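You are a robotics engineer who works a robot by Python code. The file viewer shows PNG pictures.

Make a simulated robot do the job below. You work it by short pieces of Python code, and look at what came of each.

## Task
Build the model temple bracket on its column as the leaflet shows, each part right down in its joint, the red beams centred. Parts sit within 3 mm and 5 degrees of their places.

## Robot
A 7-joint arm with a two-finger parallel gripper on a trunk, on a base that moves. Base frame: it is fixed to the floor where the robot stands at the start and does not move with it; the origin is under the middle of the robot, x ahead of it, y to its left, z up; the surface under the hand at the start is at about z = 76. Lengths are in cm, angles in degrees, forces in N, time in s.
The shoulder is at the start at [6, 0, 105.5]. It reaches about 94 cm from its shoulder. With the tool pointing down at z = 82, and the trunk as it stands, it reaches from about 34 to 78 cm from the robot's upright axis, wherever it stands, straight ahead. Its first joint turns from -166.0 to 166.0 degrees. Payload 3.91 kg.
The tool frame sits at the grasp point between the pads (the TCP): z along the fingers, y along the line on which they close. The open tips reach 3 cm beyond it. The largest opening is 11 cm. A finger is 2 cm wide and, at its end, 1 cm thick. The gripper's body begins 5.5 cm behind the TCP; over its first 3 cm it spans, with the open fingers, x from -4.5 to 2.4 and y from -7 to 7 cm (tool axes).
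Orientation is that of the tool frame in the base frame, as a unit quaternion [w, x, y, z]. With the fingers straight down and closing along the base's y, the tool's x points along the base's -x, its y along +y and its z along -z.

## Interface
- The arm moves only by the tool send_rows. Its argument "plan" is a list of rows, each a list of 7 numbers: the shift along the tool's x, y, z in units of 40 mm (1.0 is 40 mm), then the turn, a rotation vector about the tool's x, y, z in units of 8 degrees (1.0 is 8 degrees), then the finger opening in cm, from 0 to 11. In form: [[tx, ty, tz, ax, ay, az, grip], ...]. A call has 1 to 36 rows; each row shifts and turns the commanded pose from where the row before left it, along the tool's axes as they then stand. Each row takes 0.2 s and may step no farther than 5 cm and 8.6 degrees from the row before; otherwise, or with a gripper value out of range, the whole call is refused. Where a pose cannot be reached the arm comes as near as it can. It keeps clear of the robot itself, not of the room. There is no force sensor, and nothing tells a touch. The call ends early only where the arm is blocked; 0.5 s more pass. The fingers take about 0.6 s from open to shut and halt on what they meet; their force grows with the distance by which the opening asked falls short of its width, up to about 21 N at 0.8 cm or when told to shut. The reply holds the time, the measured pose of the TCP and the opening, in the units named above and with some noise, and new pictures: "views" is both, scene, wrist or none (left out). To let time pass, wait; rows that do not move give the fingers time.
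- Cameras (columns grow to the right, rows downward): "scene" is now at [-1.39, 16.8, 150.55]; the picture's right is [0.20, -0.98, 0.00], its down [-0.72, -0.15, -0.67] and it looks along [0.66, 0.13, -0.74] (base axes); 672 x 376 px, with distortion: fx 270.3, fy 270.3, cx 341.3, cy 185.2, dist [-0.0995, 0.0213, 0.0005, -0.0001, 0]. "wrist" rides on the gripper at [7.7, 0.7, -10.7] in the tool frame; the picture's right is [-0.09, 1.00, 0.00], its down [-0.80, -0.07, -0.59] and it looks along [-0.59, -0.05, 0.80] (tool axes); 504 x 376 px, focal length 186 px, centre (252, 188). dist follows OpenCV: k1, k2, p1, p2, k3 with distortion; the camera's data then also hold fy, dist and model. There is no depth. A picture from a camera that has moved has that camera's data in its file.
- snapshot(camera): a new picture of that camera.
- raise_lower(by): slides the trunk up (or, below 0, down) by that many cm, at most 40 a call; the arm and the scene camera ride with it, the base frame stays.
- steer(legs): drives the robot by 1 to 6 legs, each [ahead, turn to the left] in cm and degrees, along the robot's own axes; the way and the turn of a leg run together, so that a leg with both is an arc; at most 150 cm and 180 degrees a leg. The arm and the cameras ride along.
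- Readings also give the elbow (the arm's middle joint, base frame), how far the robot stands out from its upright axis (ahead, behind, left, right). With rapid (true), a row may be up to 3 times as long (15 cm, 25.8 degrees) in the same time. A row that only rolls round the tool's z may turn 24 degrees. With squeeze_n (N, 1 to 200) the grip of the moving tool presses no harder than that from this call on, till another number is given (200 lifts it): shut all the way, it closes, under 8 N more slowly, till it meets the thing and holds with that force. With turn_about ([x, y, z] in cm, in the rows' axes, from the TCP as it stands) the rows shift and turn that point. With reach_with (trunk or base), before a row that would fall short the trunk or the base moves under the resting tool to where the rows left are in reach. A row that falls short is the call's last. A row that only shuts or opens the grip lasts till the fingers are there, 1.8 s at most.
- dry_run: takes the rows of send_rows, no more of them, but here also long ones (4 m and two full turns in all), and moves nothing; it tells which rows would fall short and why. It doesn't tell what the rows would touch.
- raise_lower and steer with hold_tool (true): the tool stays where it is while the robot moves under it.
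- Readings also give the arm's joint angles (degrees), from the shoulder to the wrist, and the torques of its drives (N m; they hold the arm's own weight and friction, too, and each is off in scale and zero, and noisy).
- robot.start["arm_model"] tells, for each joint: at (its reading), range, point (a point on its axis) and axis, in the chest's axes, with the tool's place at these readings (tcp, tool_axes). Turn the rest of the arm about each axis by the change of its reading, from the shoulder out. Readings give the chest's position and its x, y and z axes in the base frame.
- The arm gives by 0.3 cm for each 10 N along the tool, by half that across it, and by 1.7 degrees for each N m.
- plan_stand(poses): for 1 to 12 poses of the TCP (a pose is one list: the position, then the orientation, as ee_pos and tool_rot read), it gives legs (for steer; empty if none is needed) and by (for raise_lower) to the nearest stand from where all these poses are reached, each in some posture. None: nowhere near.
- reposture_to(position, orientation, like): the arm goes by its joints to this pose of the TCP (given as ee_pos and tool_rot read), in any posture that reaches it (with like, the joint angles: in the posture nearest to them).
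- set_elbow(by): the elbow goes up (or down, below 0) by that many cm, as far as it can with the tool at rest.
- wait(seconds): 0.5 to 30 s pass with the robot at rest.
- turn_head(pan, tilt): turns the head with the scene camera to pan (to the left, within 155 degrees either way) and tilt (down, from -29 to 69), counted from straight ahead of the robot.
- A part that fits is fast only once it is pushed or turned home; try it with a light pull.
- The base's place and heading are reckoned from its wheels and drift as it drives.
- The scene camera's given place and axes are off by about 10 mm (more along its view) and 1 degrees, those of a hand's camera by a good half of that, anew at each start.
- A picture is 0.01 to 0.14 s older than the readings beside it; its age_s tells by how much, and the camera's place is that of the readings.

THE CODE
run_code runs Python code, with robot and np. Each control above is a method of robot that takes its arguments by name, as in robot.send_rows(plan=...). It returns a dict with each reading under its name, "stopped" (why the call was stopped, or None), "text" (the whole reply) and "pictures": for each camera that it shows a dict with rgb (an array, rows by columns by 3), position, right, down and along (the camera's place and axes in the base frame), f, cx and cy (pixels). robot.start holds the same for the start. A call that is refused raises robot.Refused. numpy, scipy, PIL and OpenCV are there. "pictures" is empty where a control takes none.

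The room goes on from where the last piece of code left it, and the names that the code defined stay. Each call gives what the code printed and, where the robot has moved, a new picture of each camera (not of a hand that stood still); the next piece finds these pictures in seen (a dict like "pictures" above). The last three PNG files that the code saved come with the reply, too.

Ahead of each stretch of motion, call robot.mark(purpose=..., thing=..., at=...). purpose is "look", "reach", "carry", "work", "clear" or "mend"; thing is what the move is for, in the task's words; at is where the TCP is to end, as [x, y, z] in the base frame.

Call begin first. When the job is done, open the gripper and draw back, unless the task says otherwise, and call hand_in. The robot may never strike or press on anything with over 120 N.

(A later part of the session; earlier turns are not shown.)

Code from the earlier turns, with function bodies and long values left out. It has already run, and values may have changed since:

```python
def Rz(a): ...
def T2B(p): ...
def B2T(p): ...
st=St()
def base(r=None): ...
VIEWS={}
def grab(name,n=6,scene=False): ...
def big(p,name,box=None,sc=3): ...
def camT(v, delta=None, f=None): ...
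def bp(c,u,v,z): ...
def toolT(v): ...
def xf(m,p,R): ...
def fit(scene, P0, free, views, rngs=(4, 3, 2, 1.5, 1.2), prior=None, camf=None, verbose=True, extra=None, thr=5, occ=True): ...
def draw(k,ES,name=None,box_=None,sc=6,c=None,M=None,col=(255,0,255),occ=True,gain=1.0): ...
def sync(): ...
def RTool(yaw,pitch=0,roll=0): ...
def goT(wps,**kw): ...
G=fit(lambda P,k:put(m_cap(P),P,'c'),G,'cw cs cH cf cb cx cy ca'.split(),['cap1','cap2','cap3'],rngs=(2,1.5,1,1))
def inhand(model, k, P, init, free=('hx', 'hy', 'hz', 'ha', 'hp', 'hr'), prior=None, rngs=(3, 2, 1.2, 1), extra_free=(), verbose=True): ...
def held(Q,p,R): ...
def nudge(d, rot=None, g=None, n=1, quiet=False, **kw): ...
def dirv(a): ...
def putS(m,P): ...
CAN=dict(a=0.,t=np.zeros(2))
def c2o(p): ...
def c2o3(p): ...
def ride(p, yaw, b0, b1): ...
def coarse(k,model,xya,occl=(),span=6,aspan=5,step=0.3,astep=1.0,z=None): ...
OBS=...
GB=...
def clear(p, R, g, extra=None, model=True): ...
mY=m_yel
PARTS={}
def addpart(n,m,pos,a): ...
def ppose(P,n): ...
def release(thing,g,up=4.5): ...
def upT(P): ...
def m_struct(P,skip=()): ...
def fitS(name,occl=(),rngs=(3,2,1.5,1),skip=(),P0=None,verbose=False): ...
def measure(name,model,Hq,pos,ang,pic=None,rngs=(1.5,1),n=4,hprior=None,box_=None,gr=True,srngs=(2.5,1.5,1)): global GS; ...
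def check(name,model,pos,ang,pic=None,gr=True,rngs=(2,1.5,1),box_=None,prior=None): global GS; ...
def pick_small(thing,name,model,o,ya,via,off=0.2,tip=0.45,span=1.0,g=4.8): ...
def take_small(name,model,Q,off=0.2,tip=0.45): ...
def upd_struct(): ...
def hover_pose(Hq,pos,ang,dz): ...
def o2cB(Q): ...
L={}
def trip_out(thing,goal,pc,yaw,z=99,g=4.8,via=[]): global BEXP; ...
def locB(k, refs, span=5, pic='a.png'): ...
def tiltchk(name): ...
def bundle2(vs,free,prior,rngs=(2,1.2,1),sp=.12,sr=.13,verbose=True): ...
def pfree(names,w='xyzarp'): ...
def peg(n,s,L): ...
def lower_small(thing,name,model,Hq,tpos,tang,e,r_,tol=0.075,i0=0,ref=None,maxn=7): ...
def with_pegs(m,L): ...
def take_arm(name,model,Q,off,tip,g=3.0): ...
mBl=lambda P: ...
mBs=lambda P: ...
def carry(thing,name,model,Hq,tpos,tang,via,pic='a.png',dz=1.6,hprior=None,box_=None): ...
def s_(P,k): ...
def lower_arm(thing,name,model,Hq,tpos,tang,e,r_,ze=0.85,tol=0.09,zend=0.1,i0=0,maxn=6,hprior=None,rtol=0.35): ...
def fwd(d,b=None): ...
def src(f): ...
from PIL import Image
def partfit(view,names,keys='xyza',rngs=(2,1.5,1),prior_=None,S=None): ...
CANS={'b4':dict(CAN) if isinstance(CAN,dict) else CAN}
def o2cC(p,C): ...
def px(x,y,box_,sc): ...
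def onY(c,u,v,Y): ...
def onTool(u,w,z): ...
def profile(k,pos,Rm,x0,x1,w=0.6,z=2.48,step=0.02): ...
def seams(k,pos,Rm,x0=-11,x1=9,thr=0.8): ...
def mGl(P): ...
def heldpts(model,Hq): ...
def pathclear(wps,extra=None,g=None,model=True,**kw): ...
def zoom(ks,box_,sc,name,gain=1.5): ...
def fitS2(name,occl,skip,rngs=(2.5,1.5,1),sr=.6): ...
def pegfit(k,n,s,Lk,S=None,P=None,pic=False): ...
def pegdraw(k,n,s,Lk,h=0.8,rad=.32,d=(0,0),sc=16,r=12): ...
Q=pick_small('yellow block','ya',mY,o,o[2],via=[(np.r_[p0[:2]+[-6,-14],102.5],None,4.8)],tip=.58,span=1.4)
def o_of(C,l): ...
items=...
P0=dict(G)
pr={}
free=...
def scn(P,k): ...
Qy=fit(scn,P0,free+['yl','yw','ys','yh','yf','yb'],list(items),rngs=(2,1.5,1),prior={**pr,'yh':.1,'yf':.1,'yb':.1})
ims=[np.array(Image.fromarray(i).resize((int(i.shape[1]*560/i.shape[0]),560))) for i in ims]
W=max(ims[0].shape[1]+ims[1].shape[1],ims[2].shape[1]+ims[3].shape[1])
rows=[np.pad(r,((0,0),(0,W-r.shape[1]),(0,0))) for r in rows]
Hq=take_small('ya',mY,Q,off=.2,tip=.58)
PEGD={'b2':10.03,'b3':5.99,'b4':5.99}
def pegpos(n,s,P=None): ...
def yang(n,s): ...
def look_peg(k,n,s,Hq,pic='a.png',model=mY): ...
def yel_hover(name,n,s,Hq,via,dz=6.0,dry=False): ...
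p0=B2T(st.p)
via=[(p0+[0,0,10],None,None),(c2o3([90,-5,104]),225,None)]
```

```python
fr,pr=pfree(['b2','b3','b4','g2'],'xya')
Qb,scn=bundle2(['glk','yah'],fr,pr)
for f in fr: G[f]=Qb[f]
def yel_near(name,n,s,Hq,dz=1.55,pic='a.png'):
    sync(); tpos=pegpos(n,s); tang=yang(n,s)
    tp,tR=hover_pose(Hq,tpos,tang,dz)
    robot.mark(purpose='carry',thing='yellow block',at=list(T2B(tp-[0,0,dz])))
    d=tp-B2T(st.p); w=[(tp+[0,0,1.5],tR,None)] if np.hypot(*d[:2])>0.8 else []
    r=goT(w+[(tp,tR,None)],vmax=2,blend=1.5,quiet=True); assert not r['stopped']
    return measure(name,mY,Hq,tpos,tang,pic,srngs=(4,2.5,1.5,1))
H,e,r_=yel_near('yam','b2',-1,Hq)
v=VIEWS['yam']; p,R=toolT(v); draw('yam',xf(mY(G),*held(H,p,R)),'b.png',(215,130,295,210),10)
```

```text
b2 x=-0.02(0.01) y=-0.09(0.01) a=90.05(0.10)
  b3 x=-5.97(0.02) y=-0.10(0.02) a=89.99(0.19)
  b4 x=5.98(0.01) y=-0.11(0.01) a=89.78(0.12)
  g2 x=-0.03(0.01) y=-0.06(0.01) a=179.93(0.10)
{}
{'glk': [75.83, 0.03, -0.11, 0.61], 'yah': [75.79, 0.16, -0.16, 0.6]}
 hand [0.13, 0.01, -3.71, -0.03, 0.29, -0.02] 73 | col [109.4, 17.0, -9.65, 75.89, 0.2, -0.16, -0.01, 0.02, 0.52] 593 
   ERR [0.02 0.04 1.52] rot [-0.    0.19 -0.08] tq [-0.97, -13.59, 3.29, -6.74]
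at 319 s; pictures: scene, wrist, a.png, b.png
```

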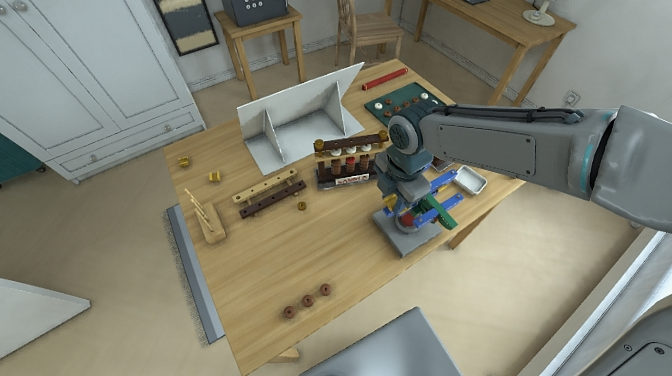

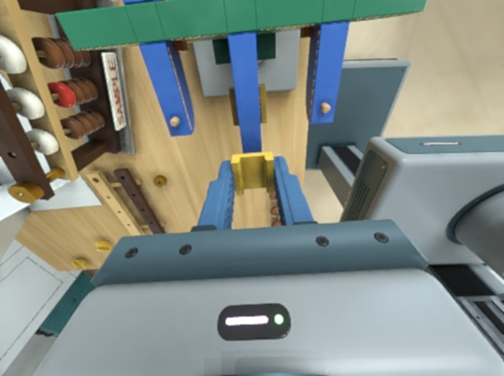

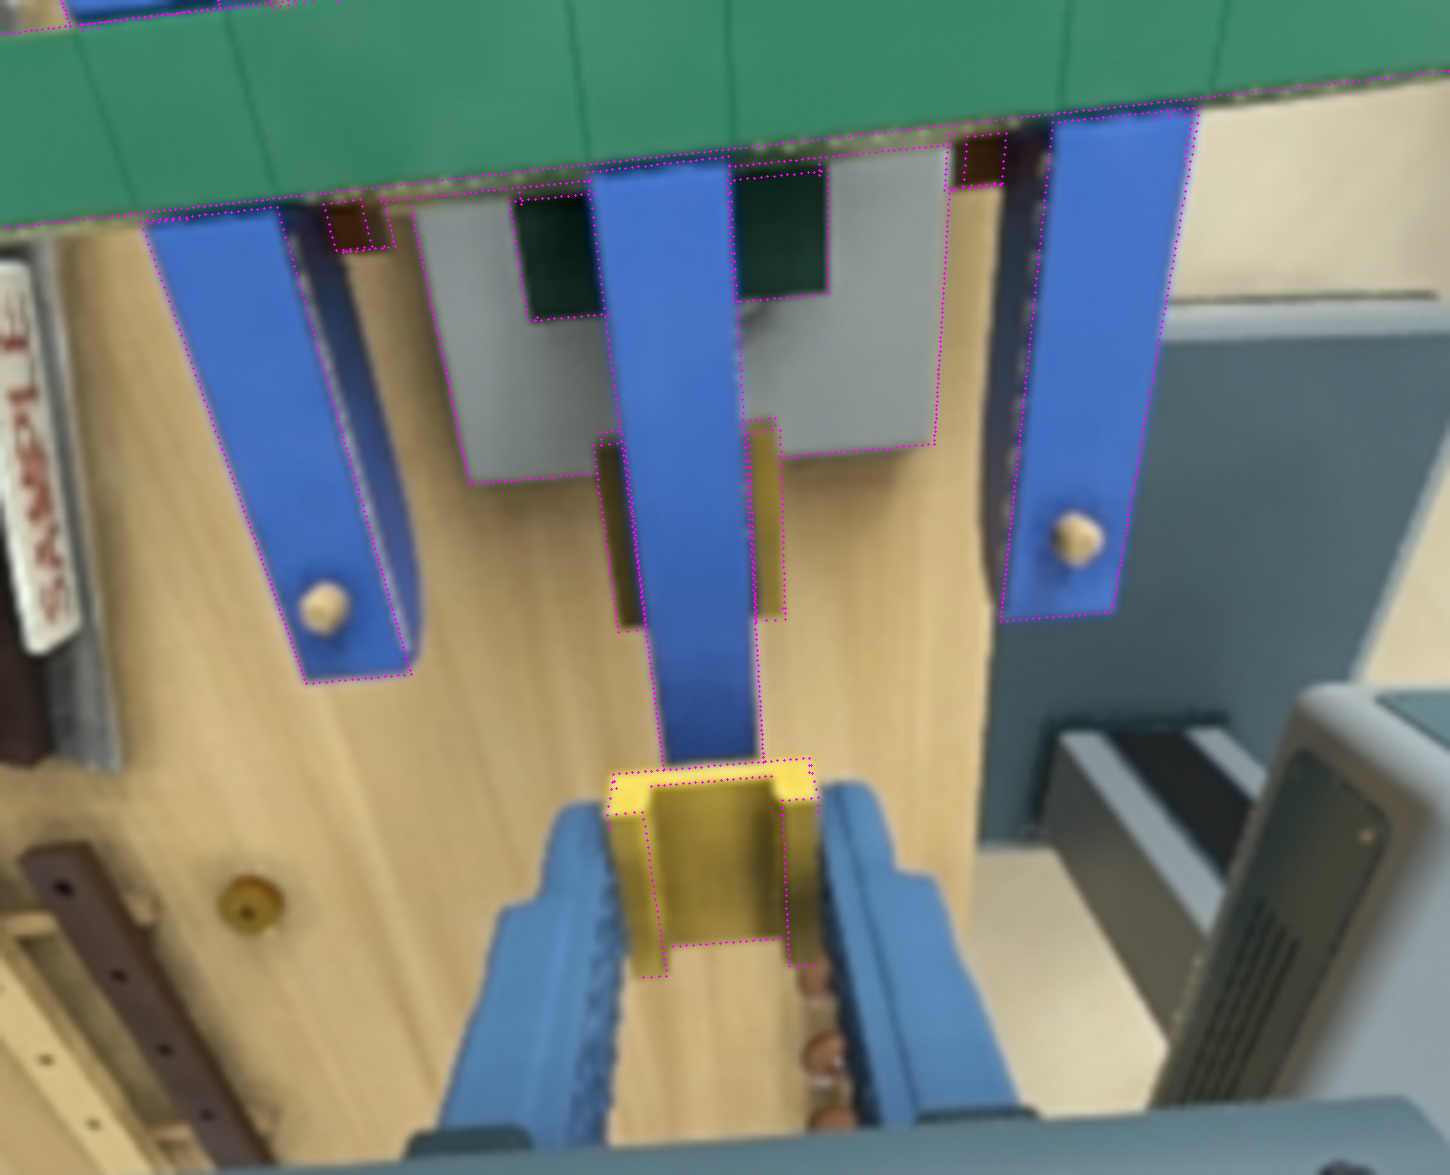

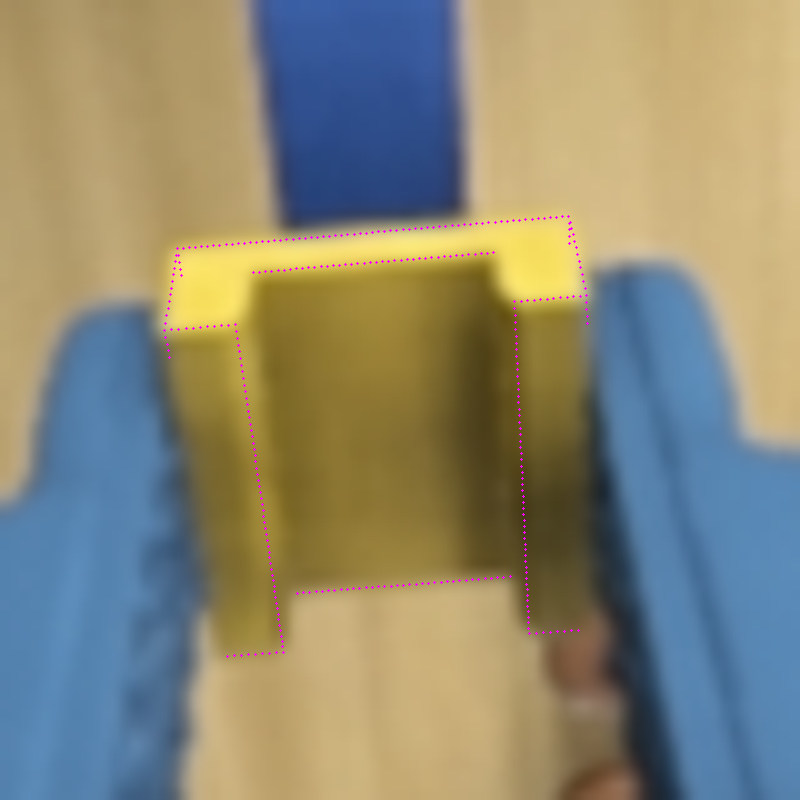

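```python
def last(name): return [k for k in VIEWS if k.startswith(name)][-1]
ok,e,r_=lower_small('yellow block','yal',mY,Hq,pegpos('b2',-1),yang('b2',-1),e,r_); print(ok)
H,e,r_=measure(last('yal'),mY,Hq,pegpos('b2',-1),yang('b2',-1),'a.png',gr=False)
```

```text
hand [0.13, 0.02, -3.71, -0.01, 0.26, -0.03] 74 | col [109.5, 17.01, -9.85, 75.88, 0.21, -0.19, 0.0, 0.02, 0.62] 598 
   ERR [ 0.09 -0.07  1.04] rot [ 0.06  0.28 -0.07] tq [-0.47, -13.32, 3.18, -7.01]
   tilt [ 0.4 -0.2] 592
 hand [0.14, 0.02, -3.72, -0.03, 0.27, -0.03] 72 | col [109.44, 17.03, -9.76, 75.89, 0.15, -0.2, -0.0, 0.02, 0.58] 594 
   ERR [-0.04 -0.07  1.02] rot [ 0.01  0.22 -0.12] tq [-0.3, -13.51, 3.92, -6.58]
   tilt [ 0.3 -0.1] 587
 hand [0.13, 0.02, -3.71, -0.02, 0.25, -0.03] 72 | col [109.38, 17.13, -9.76, 75.73, 0.16, -0.19, 0.0, 0.02, 0.62] 593 
   ERR [0.02 0.02 0.99] rot [ 0.04  0.31 -0.1 ] tq [-0.93, -12.65, 3.02, -6.8]
   tilt [ 0.3 -0.2] 592
 hand [0.13, 0.01, -3.71, -0.03, 0.25, -0.02] 71 | col [109.4, 16.99, -9.65, 75.79, 0.23, -0.05, -0.01, 0.0, 0.82] 591 
   ERR [0.03 0.07 0.55] rot [ 0.06  0.19 -0.39] tq [0.36, -13.06, 2.61, -6.25]
   tilt [ 0.9 -0. ] 597
 hand [0.14, 0.02, -3.71, -0.03, 0.27, -0.02] 75 | col [109.35, 17.03, -9.83, 75.74, -0.14, -0.26, 0.01, 0.04, 0.26] 408 
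   ERR [-0.   -0.16  0.15] rot [0.3  0.31 0.78] tq [-0.76, -13.1, 2.44, -6.69]
   tilt [ 0.8 -0.6] 392
True
 hand [0.14, 0.02, -3.71, -0.03, 0.27, -0.02] 75 | col [109.35, 17.03, -9.83, 75.74, -0.14, -0.26, 0.01, 0.04, 0.26] 408 
   ERR [-0.   -0.16  0.15] rot [0.3  0.31 0.78] tq [-0.76, -13.1, 2.44, -6.69]
at 322 s; pictures: scene, wrist, a.png
```

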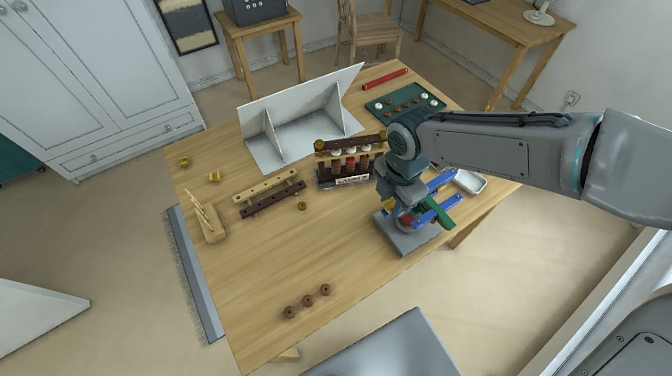

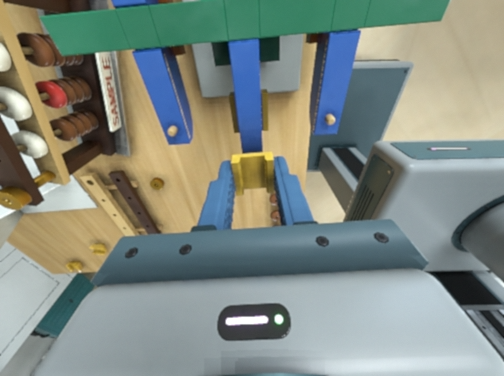

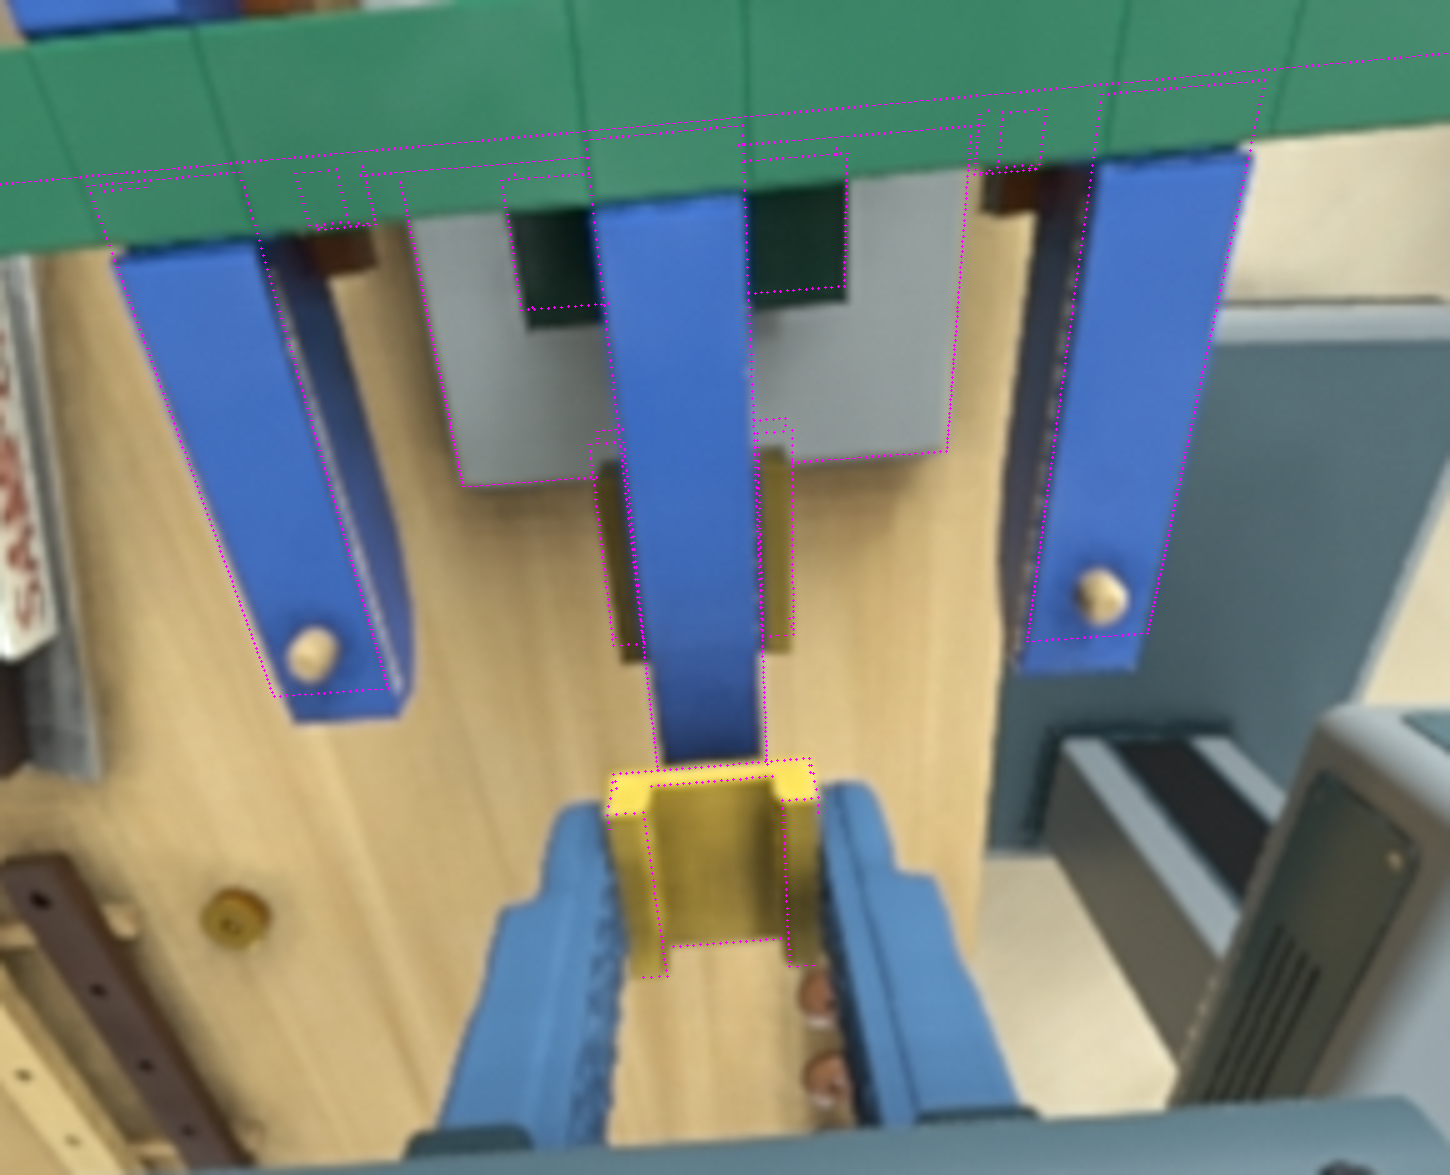

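```python
robot.mark(purpose='mend',thing='yellow block',at=list(st.p+[0,0,0.95]))
nudge([0,0,0.95],n=5,quiet=True)
H,e,r_=measure('yan',mY,Hq,pegpos('b2',-1),yang('b2',-1),'a.png',srngs=(4,2.5,1.5,1)); print(tiltchk('yan'))
_=partfit('yan',['b2','b3','b4','g2','cap','y2'],'xya',S=GS)
_=partfit('yam',['b2','b3','b4','g2','cap','y2'],'xya',S=VIEWS['yam']['S'])
```

```text
hand [0.13, 0.01, -3.71, -0.04, 0.27, -0.01] 71 | col [109.42, 17.01, -9.76, 75.81, 0.19, -0.15, -0.01, 0.02, 0.23] 581 
   ERR [-0.01 -0.08  0.99] rot [-0.01  0.18  0.71] tq [-0.19, -13.14, 3.13, -6.84]
(array([ 0.22544107, -0.06890927]), 584)
b2 {'x': (-0.01, 0.01), 'y': (-0.12, 0.01), 'a': (90.06, 0.14)} 128
b3 {'x': (-5.95, 0.02), 'y': (-0.1, 0.01), 'a': (89.78, 0.21)} 71
b4 {'x': (5.95, 0.02), 'y': (-0.12, 0.01), 'a': (90.32, 0.2)} 76
g2 {'x': (-0.03, 0.01), 'y': (-0.08, 0.13), 'a': (179.7, 0.68)} 26
cap {'x': (-0.01, 0.02), 'y': (-0.01, 0.01), 'a': (-0.4, 0.32)} 54
y2 {'x': (-0.04, 0.01), 'y': (-5.99, 0.02), 'a': (89.87, 0.48)} 82
b2 {'x': (-0.02, 0.01), 'y': (-0.13, 0.01), 'a': (90.13, 0.15)} 125
b3 {'x': (-5.96, 0.02), 'y': (-0.1, 0.01), 'a': (89.9, 0.22)} 76
b4 {'x': (5.95, 0.02), 'y': (-0.11, 0.01), 'a': (90.43, 0.22)} 73
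g2 {'x': (-0.04, 0.01), 'y': (-0.07, 0.04), 'a': (179.84, 0.27)} 39
cap {'x': (0.02, 0.02), 'y': (-0.0, 0.01), 'a': (-0.41, 0.37)} 65
y2 {'x': (-0.06, 0.01), 'y': (-6.0, 0.02), 'a': (89.85, 0.5)} 81
at 324 s; pictures: scene, wrist, a.png
```

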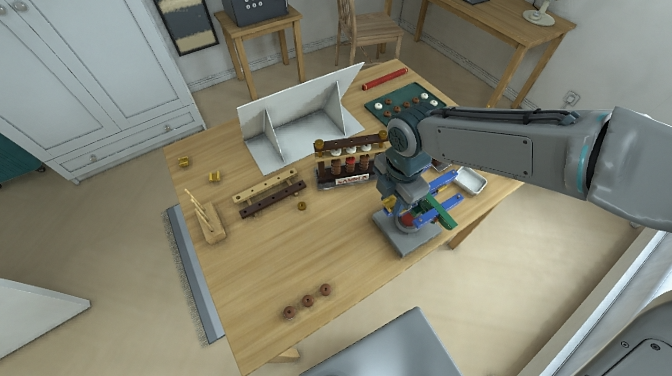

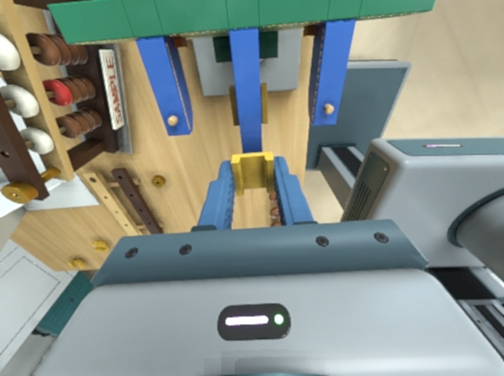

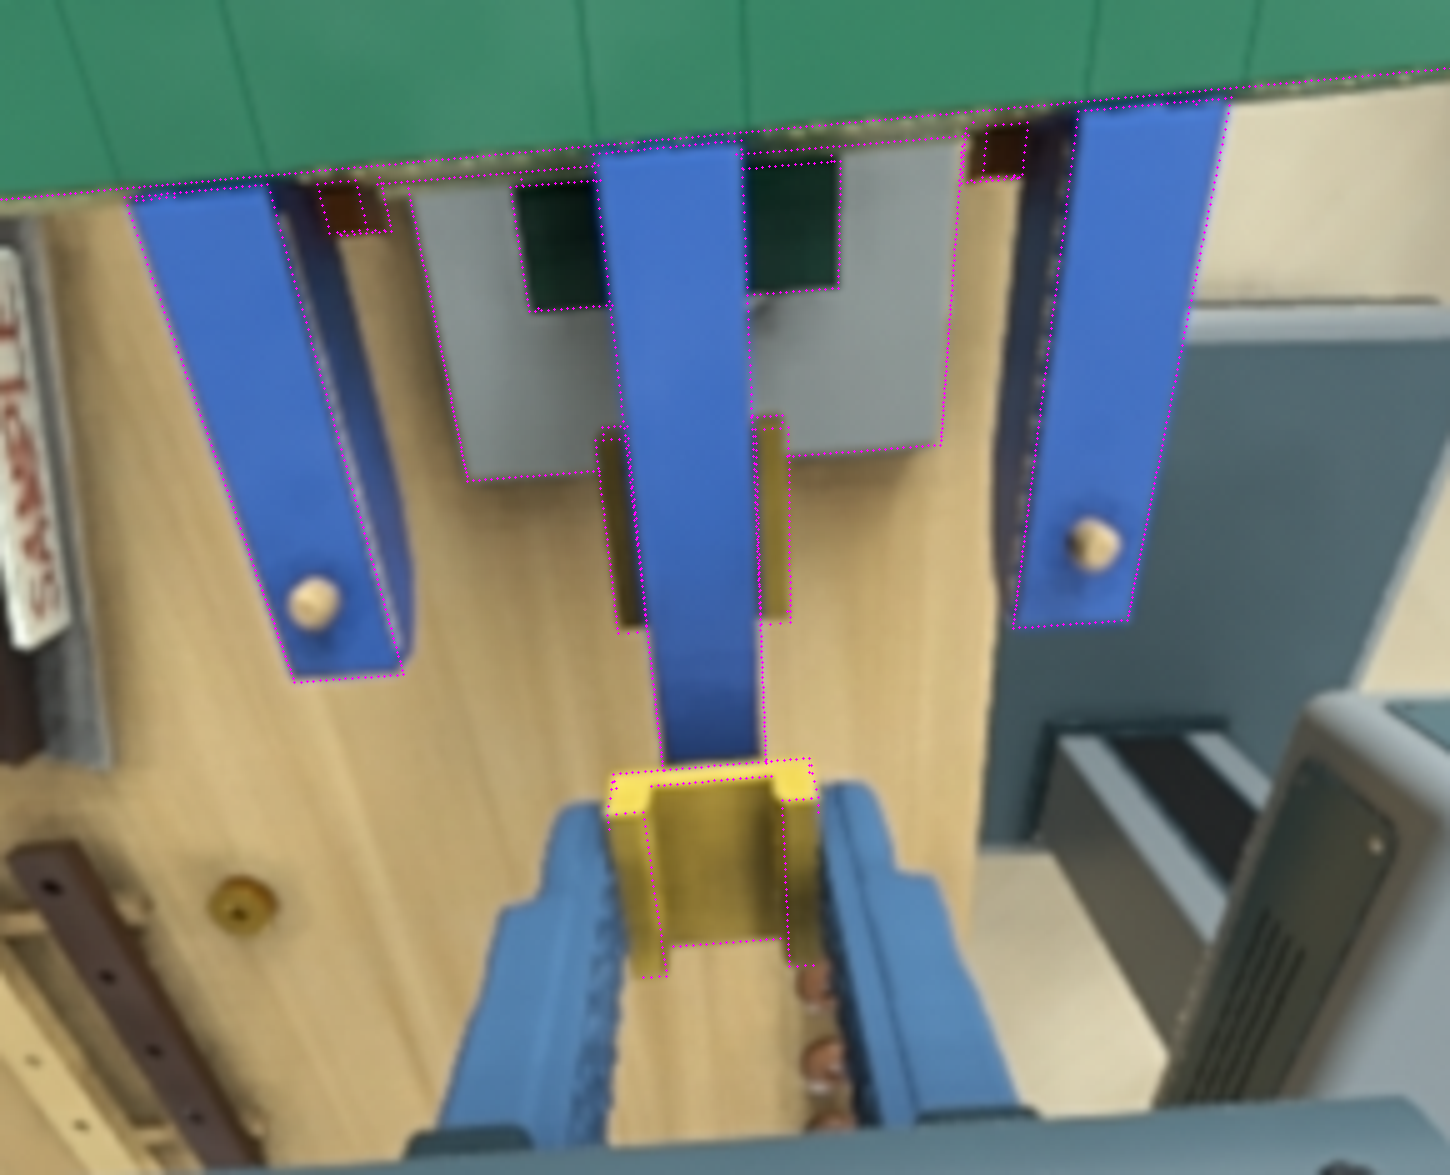

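```python
upd_struct(); G['b2_y']=-0.115
def local(k,n):
    S=VIEWS[k]['S']; others=putS(m_struct(S,skip=(n,)),S)[1]+list(VIEWS[k].get('occ',()))
    def sp(Q,kk):
        a=putS(xf(xf(PARTS[n](Q),*ppose(Q,n)),*upT(Q)),Q); return a[0],a[1]+others
    Q=fit(sp,dict(S),[n+'_x',n+'_y',n+'_a'],[k],rngs=(4,2,1),prior={n+'_x':.15,n+'_y':.15,n+'_a':1},verbose=False)
    return np.array([Q[n+'_x'],Q[n+'_y'],Q[n+'_a']])
def ytarget(n,s,bias): 
    return pegpos(n,s)+s*bias*dirv(G[n+'_a'])
def yel_lower(name,n,s,Hq,e,r_,k0,bias=0.08,tol=0.06,maxn=8):
    tpos=ytarget(n,s,bias); tang=yang(n,s); RS=lambda:Rz(GS['pa']+GS['wa'])
    e=e-RS()@(tpos-pegpos(n,s))
    robot.mark(purpose='work',thing='yellow block',at=list(st.p-[0,0,e[2]]))
    ref=(tiltchk(k0)[0],local(k0,n),len(fit.M[k0]['ei'])); i=0
    while True:
        es=RS().T@e; out=es[1]*s; good=abs(es[0])<tol and -tol<out<tol+0.04
        if e[2]>1.2 or (not good and e[2]>0.82):
            dz=-(e[2]-1.02) if e[2]>1.2 else -max(0,min(0.06,e[2]-0.9))
            nudge([-e[0]*.8,-e[1]*.8,dz],rot=[0,0,-r_[2]*.7],n=1,quiet=True)
        elif e[2]>0.66: nudge([-e[0]*.3,-e[1]*.3,-(e[2]-0.48)],n=2,quiet=True)
        elif e[2]>0.24:
            d=e+RS()@(tpos-pegpos(n,s)); nudge([-d[0]*.5,-d[1]*.5,-(e[2]-0.14)],n=2,quiet=True)
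        else: return True,e,r_
        i+=1; k='%s%d'%(name,i)
        H2,e,r_=measure(k,mY,Hq,tpos,tang); t,m=tiltchk(k); lo=local(k,n); print('   tilt',t.round(2),m,'arm',lo.round(2))
        if e[2]>0.85: ref=(t,lo); upd_struct()
        elif np.abs(t-ref[0]).max()>0.55 or np.abs(lo-ref[1])[:2].max()>0.09: print('CONTACT?'); return False,e,r_
        if i>=maxn or abs(H2['hz']-Hq['hz'])>0.15 or abs(H2['hp'])>2: print('CHECK'); return False,e,r_
H,e,r_=measure('yan',mY,Hq,pegpos('b2',-1),yang('b2',-1),gr=False); upd_struct()
ok,e,r_=yel_lower('yao','b2',-1,Hq,e,r_,'yan'); print(ok)
H,e,r_=measure(last('yao'),mY,Hq,pegpos('b2',-1),yang('b2',-1),'a.png',gr=False)
```

```text
hand [0.13, 0.01, -3.71, -0.04, 0.27, -0.01] 71 | col [109.43, 17.02, -9.72, 75.81, 0.17, -0.13, -0.01, 0.01, 0.18] 579 
   ERR [-0.01 -0.06  0.99] rot [0.01 0.16 0.72] tq [-0.19, -13.14, 3.13, -6.84]
 hand [0.13, 0.02, -3.72, -0.01, 0.28, -0.04] 71 | col [109.51, 17.09, -9.78, 75.9, 0.17, -0.19, -0.0, 0.0, 0.27] 578 
   ERR [0.02 0.13 0.53] rot [0.18 0.21 0.8 ] tq [-1.45, -12.67, 3.4, -6.66]
   tilt [ 0.17 -0.24] 573 arm [-2.000e-02 -1.300e-01  9.012e+01]
 hand [0.14, 0.02, -3.71, -0.02, 0.26, -0.03] 69 | col [109.38, 16.99, -9.66, 75.79, -0.25, -0.01, -0.01, -0.02, 0.26] 582 
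   ERR [ 0.04 -0.02  0.03] rot [0.37 0.04 0.6 ] tq [-1.15, -13.74, 2.94, -7.0]
   tilt [-0.17 -0.14] 598 arm [-1.000e-02 -1.900e-01  9.015e+01]
True
 hand [0.14, 0.02, -3.71, -0.02, 0.26, -0.03] 69 | col [109.38, 16.99, -9.66, 75.79, -0.25, -0.01, -0.01, -0.02, 0.26] 582 
   ERR [ 0.03 -0.1   0.03] rot [0.37 0.04 0.6 ] tq [-1.15, -13.74, 2.94, -7.0]
at 325 s; pictures: scene, wrist, a.png
```

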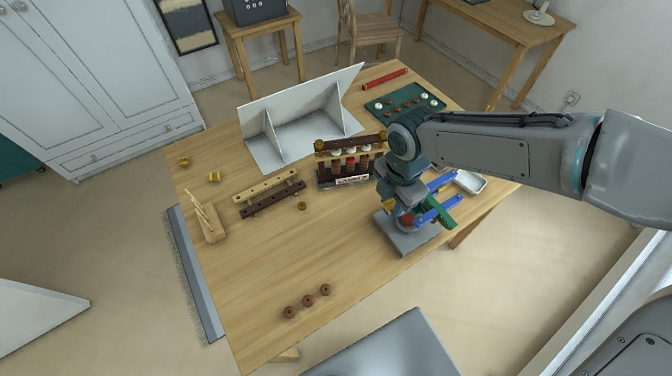

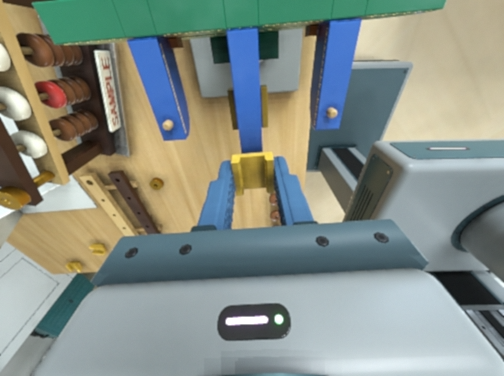

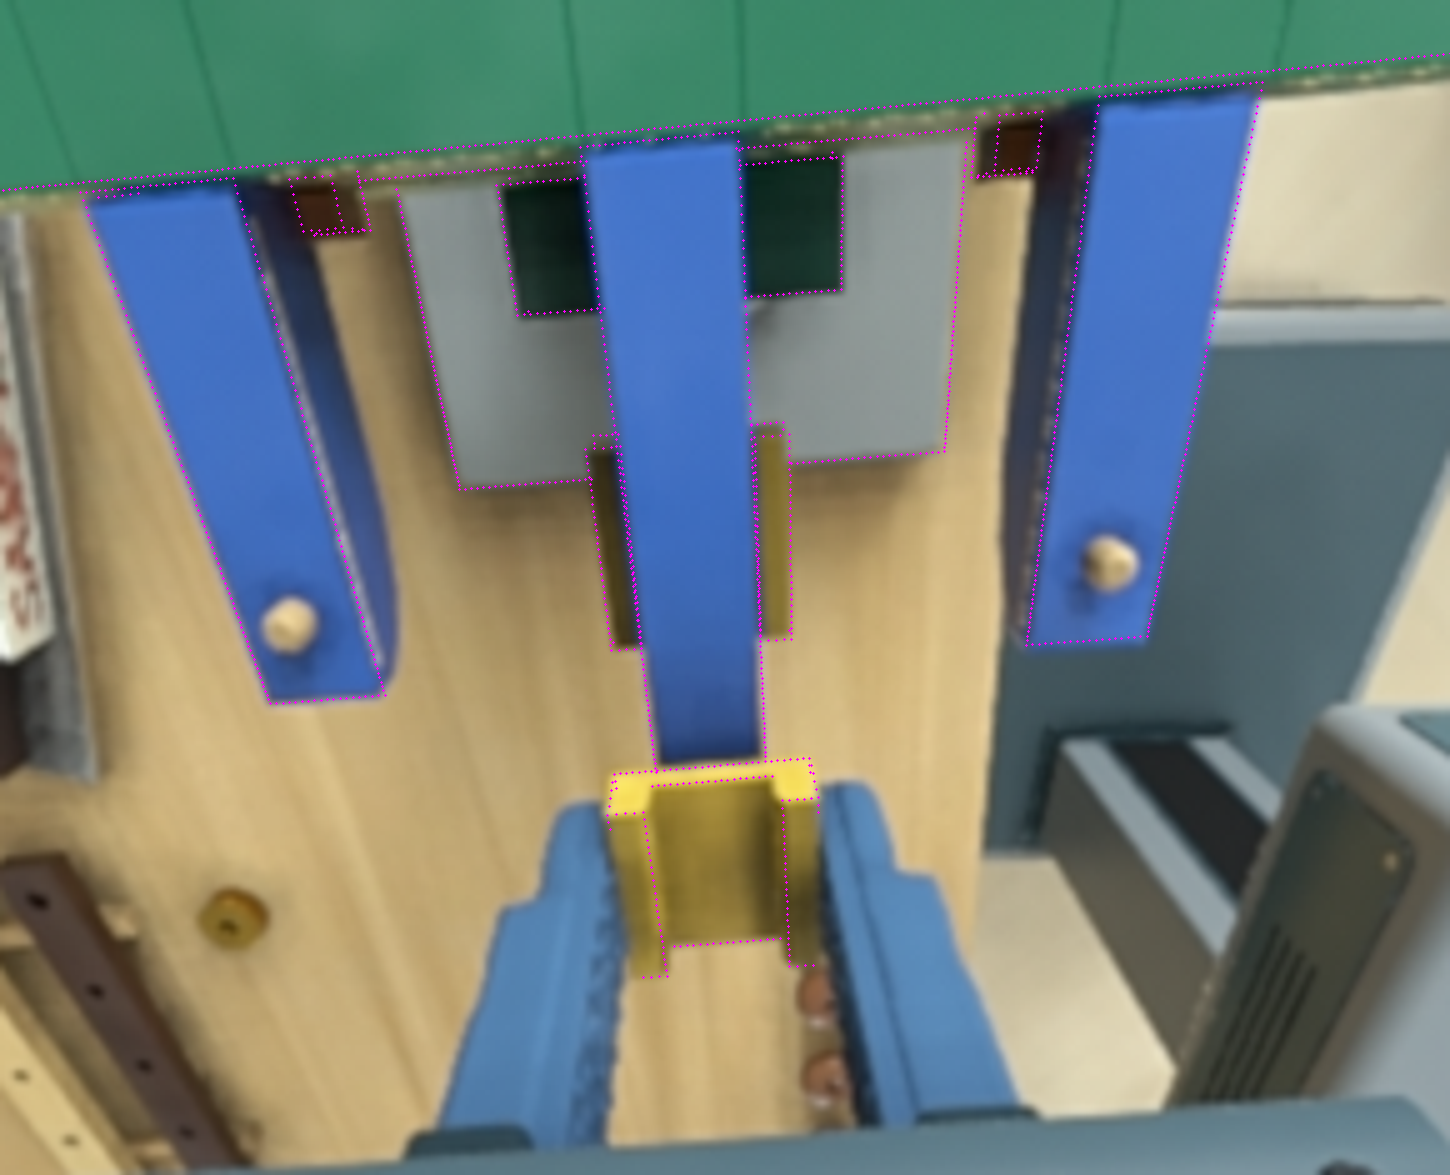

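```python
def yel_done(name,pn,n,s):
    release('yellow block',4.4,up=4.5)
    tpos=pegpos(n,s); Q=check(name,mY,tpos,yang(n,s),pic='a.png'); print(tiltchk(name)); upd_struct()
    addpart(pn,mY,(tpos[0]+Q['ex'],tpos[1]+Q['ey'],tpos[2]),yang(n,s)+Q['ea']); VIEWS[name]['parts']=list(PARTS)
    _=partfit(name,['b2','b3','b4','g2'],'xya',S=GS)
yel_done('yak','y3','b2',-1)
```

```text
col [109.48, 17.12, -9.79, 75.73, 0.28, 0.02, -0.01, 0.02, 0.15] SITS {'ex': (0.04, 0.03), 'ey': (0.01, 0.05), 'ez': (-0.14, 0.11), 'ea': (0.48, 0.64), 'er': (0.31, 0.82), 'ep': (0.03, 0.9)} 92
(array([ 4.28515474e-01, -4.68433138e-05]), 573)
Traceback (most recent call last):
  File "code96", line 7, in partfit
    others=putS(m_struct(S,skip=(n,)),S)[1]+list(VIEWS[view].get('occ',()))
                ~~~~~~~~^^^^^^^^^^^^^
  File "code62", line 6, in m_struct
    def m_struct(P,skip=()): return join(m_plate(P),xf(m_parts(P,skip),*upT(P)))
                                                       ~~~~~~~^^^^^^^^
  File "code62", line 5, in m_parts
    def m_parts(P,skip=()): return join(*[xf(m(P),*ppose(P,n)) for n,m in PARTS.items() if n not in skip])
                                                   ~~~~~^^^^^
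  File "code57", line 6, in ppose
    def ppose(P,n): return np.array([P[n+'_x'],P[n+'_y'],P[n+'_z']]),Rx(P[n+'_r'])@Ry(P[n+'_p'])@Rz(P[n+'_a'])
                                     ~^^^^^^^^
KeyError: 'y3_x'
at 327 s; pictures: scene, wrist, a.png
```

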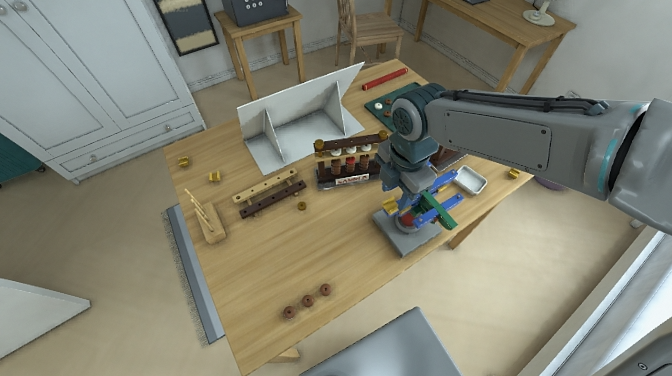

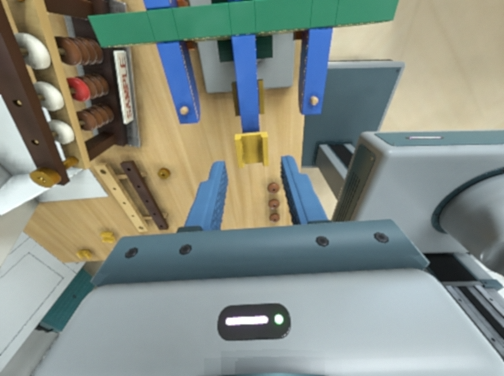

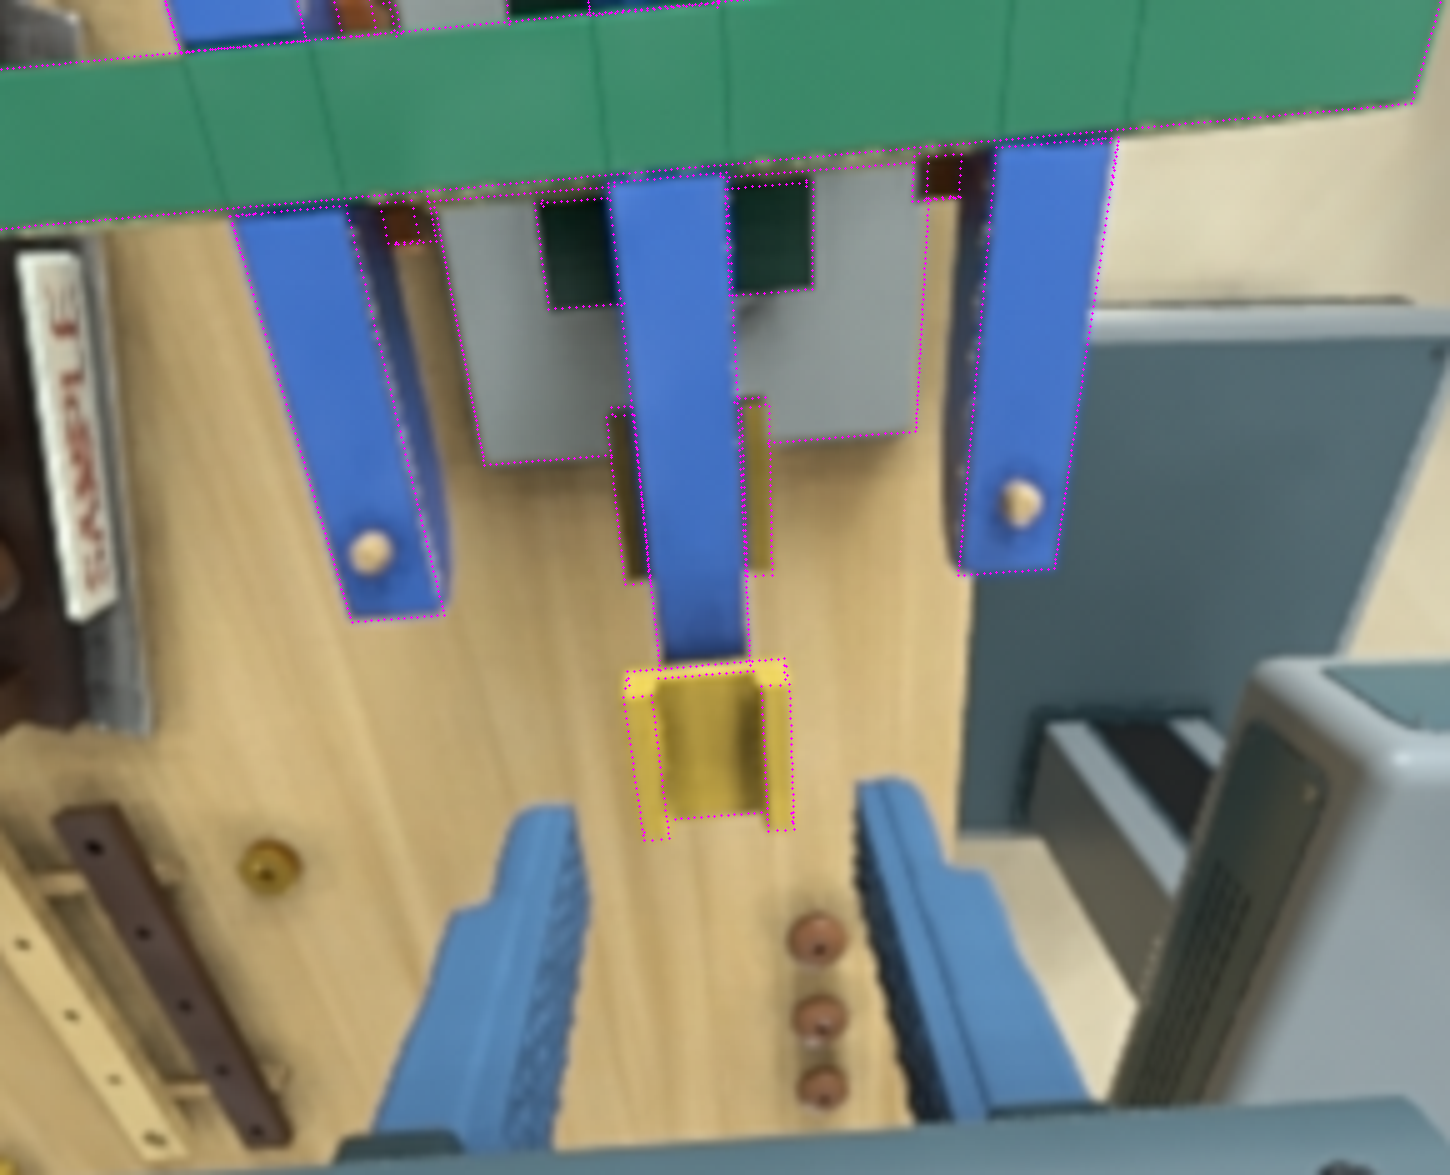

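```python
def yel_done(name,pn,n,s):
    global GS
    release('yellow block',4.4,up=4.5)
    tpos=pegpos(n,s); Q=check(name,mY,tpos,yang(n,s),pic='a.png'); print(tiltchk(name)); upd_struct()
    _=partfit(name,['b2','b3','b4','g2'],'xya',S=GS)
    addpart(pn,mY,(tpos[0]+Q['ex'],tpos[1]+Q['ey'],tpos[2]),yang(n,s)+Q['ea']); VIEWS[name]['parts']=list(PARTS)
    for k in VIEWS:
        if 'S' in VIEWS[k]: VIEWS[k]['S']={**G,**VIEWS[k]['S']}
for k in VIEWS:
    if 'S' in VIEWS[k]: VIEWS[k]['S']={**G,**VIEWS[k]['S']}
_=partfit('yak',['b2','b3','b4','g2'],'xya',S=VIEWS['yak']['S'])
sync()
goal=(44,-68,-1.3); q,y=ride([48.7,-25.6,99],162.6,base(),goal); print(o2cC(q,CAN),y); pathclear([(q,y,4.8)])
trip_out('yellow block',goal,L['Y7'][:2],162.6,z=99,g=4.8)
grab('ybx',scene=True)
locB('ybx',[(mY,L['Y8']),(mY,L['Y7'])])
```

```text
b2 {'x': (-0.03, 0.02), 'y': (-0.13, 0.01), 'a': (90.33, 0.21)} 100
b3 {'x': (-5.97, 0.01), 'y': (-0.11, 0.01), 'a': (89.86, 0.2)} 74
b4 {'x': (5.92, 0.02), 'y': (-0.12, 0.01), 'a': (90.43, 0.27)} 61
g2 {'x': (-0.02, 0.01), 'y': (-0.06, 0.02), 'a': (179.91, 0.16)} 55
[ 95.34357152 -10.38588871  99.        ] 241.2
7 rows {'model': (2.6, [97.0, 3.0, 103.0])}
t 328.9 T [103.67  -9.69  99.29] yaw -118.81 tilt [0.02 0.02] err [-0.08 -0.04  0.29] grip 4.81 J [-47.9, 24.8, 54.7, 116.7, -26.1, 51.4, -46.9] tq [-0.52, -11.73, 2.27, -6.99, -0.15, -0.02, -0.09]
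stop None leg 2 base [ 46.46 -58.63 -10.5 ] chest z [0.0024, -0.0224, 0.9997]
t 338.7 T [ 57.96 -18.    99.35] yaw 153.02 tilt [0.03 0.03] err [ 0.09 -0.43  0.35] grip 4.81 J [-51.3, 29.3, 52.2, 112.7, -28.6, 53.3, -45.5] tq [-0.92, -14.34, 2.61, -6.52, -0.24, -0.03, -0.05]
coarse [  7.28  52.25 -20.48  -8.2 ]
ox=52.135(0.03) oy=-20.506(0.02) oa=-8.583(0.16) oz=75.693(0.07)
   {'ybx': (117, 0.22)}
CAN -8.58 [14.65 14.85]
base canonical [ 42.42 -67.92  -1.92]
at 339 s; pictures: scene, wrist, a.png
```

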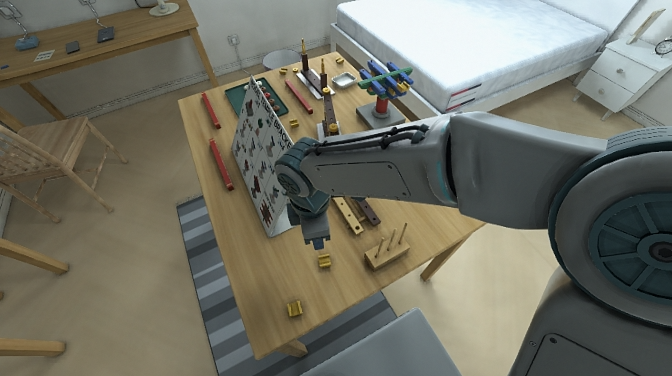

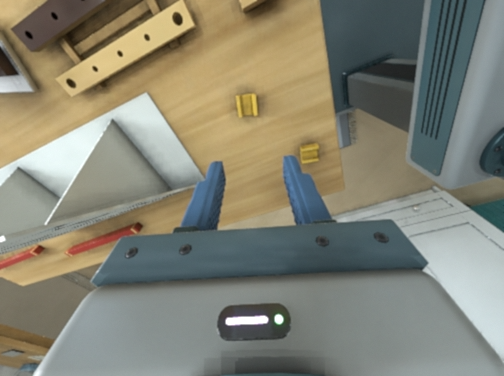

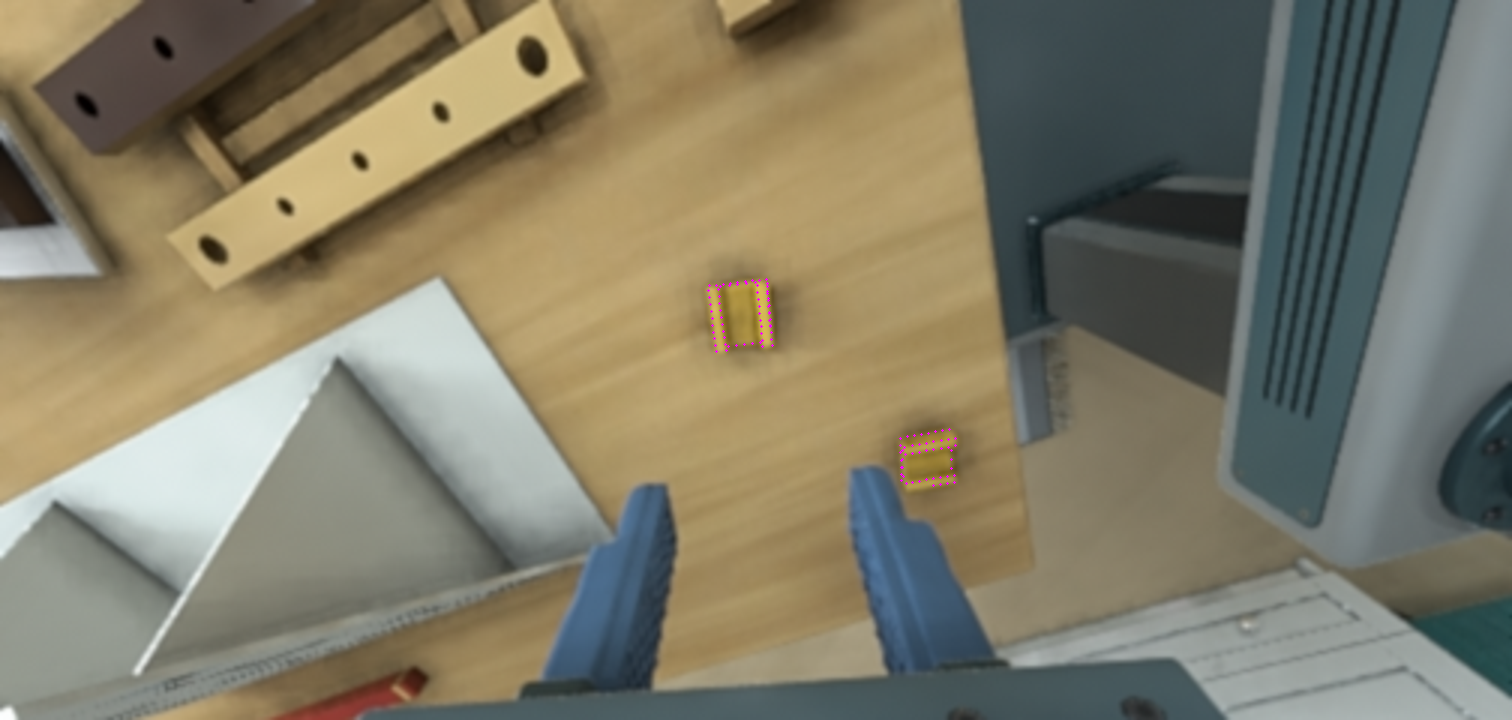

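```python
sync(); o=c2o(L['Y7'])
gp=np.array([o[0],o[1],G['zt']+.58+2.95])+0.2*dirv(o[2])
pathclear([(gp+[0,0,9],o[2],4.8),(gp,None,None)],model=False); print(np.array(OBS['rods']).min(0),np.array(OBS['rods']).max(0))
print(clear(o2cC(gp,CAN),RTool(162.6),4.8,model=False))
c=camT(VIEWS['ybx_s']); big(VIEWS['ybx_s'],'a.png',(330,200,440,290),10)
```

```text
8 rows {'rods': (2.8, [49.0, -26.0, 80.0])}
[ 60.5 -33.2  75.7] [ 69.5 -32.2  91. ]
{'rods': 2.8}
at 339 s; pictures: a.png
```

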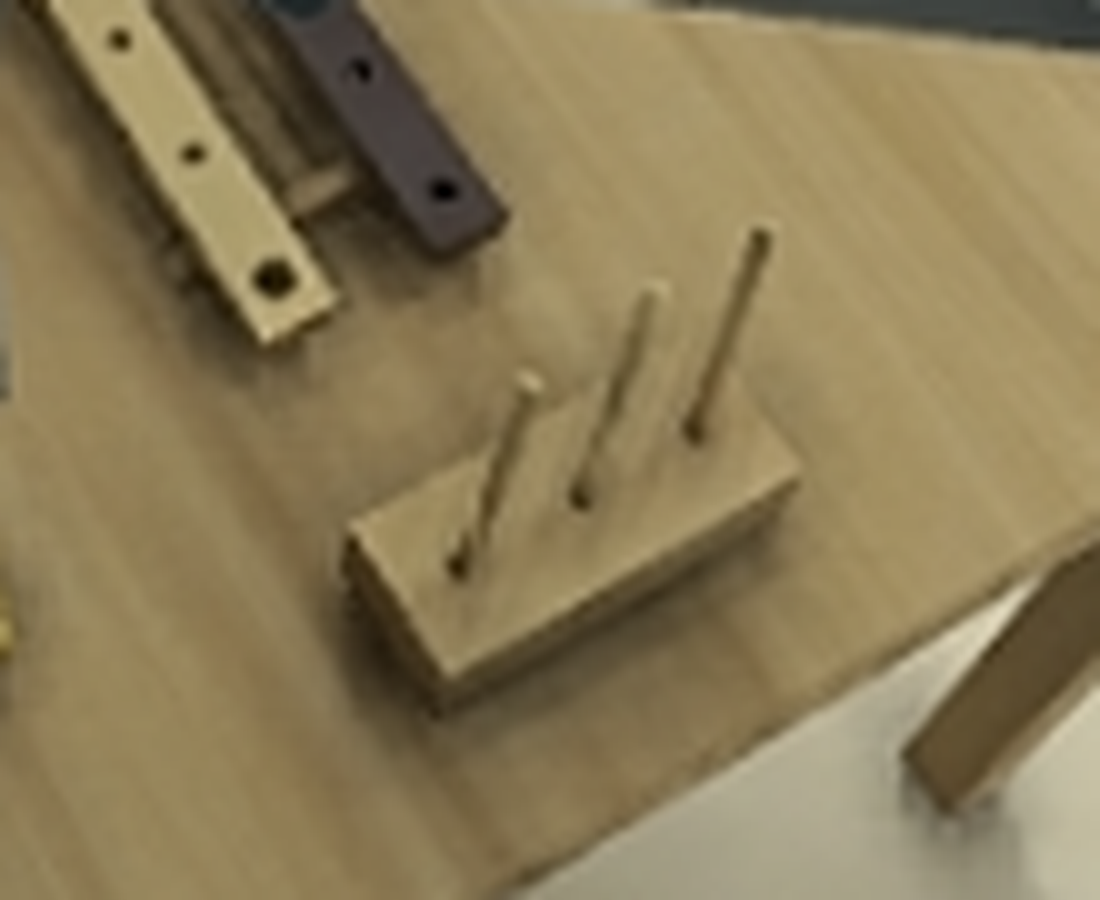

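```python
cs=camT(VIEWS['ybx_s']); cw=camT(VIEWS['ybx'])
print('holder corner wrist',o2cC(bp(cw,245,12.5,75.7),CAN).round(1),'scene',o2cC(bp(cs,*px(345,575,(330,200),10),75.7),CAN).round(1))
print('rod foot',o2cC(bp(cs,*px(457,565,(330,200),10),79.0),CAN).round(1),'rod top',o2cC(bp(cs,*px(530,383,(330,200),10),91),CAN).round(1))
print('Y7 scene',o2cC(bp(cs,324,261,77.2),CAN).round(1))
cam=o2cC(gp,CAN)+RTool(162.6)@np.array([10.6,3,-10]); print(cam.round(1)); 
m=GB[:,0]>5; print(GB[m].min(0),GB[m].max(0))
```

```text
holder corner wrist [ 59.1 -30.1  75.7] scene [ 59.  -30.   75.7]
rod foot [ 60.9 -32.3  79. ] rod top [ 61.4 -32.4  91. ]
Y7 scene [ 48.3 -25.8  77.2]
[ 57.7 -31.6  89.2]
[  5.01  -1.   -25.  ] [10.6  2.5 -9.4]
at 339 s; pictures: none, as the robot has not moved
```

```python
Q=pick_small('yellow block','yb',mY,o,o[2],via=[],tip=.58,span=1.0)
assert np.hypot(Q['ox']-o[0],Q['oy']-o[1])<0.6 and abs(Q['oa']-o[2])<3
Hq=take_small('yb',mY,Q,off=.2,tip=.58); print(Hq)
```

```text
t 341.1 T [ 58.98 -17.78  83.32] yaw 153.71 tilt [ 0.36 -0.14] err [ 0.18 -0.1  -0.41] grip 4.81 J [-63.1, 45.4, 35.8, 115.6, -46.1, 35.9, -33.8] tq [-0.83, -17.63, 3.07, -4.65, -0.2, 0.1, 0.0]
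coarse [ 10.34  58.98 -17.97 153.99]
ox=58.937(0.03) oy=-18.033(0.02) oa=153.964(0.58) oz=75.816(0.09)
   {'yba': (80, 0.21)}
t 343.4 T [ 58.7 -17.9  79.2] yaw 154.07 tilt [0.1  0.09] err [-0.06  0.04 -0.03] grip 3.04 J [-66.6, 49.5, 31.1, 115.7, -50.7, 30.8, -29.9] tq [-1.0, -19.06, 3.83, -3.51, -0.16, -0.01, -0.07]
hx=-0.183(0.04) hy=-0.087(0.02) hz=-3.542(0.07) ha=-0.008(0.39) hp=-0.037(0.29) hr=0.118(0.29)
   {'ybc': (79, 0.22)}
{'hx': -0.18260590297801596, 'hy': 0.01, 'hz': -3.542086996272441, 'ha': 0.0, 'hp': 0, 'hr': 0}
at 343 s; pictures: scene, wrist, a.png, b.png
```

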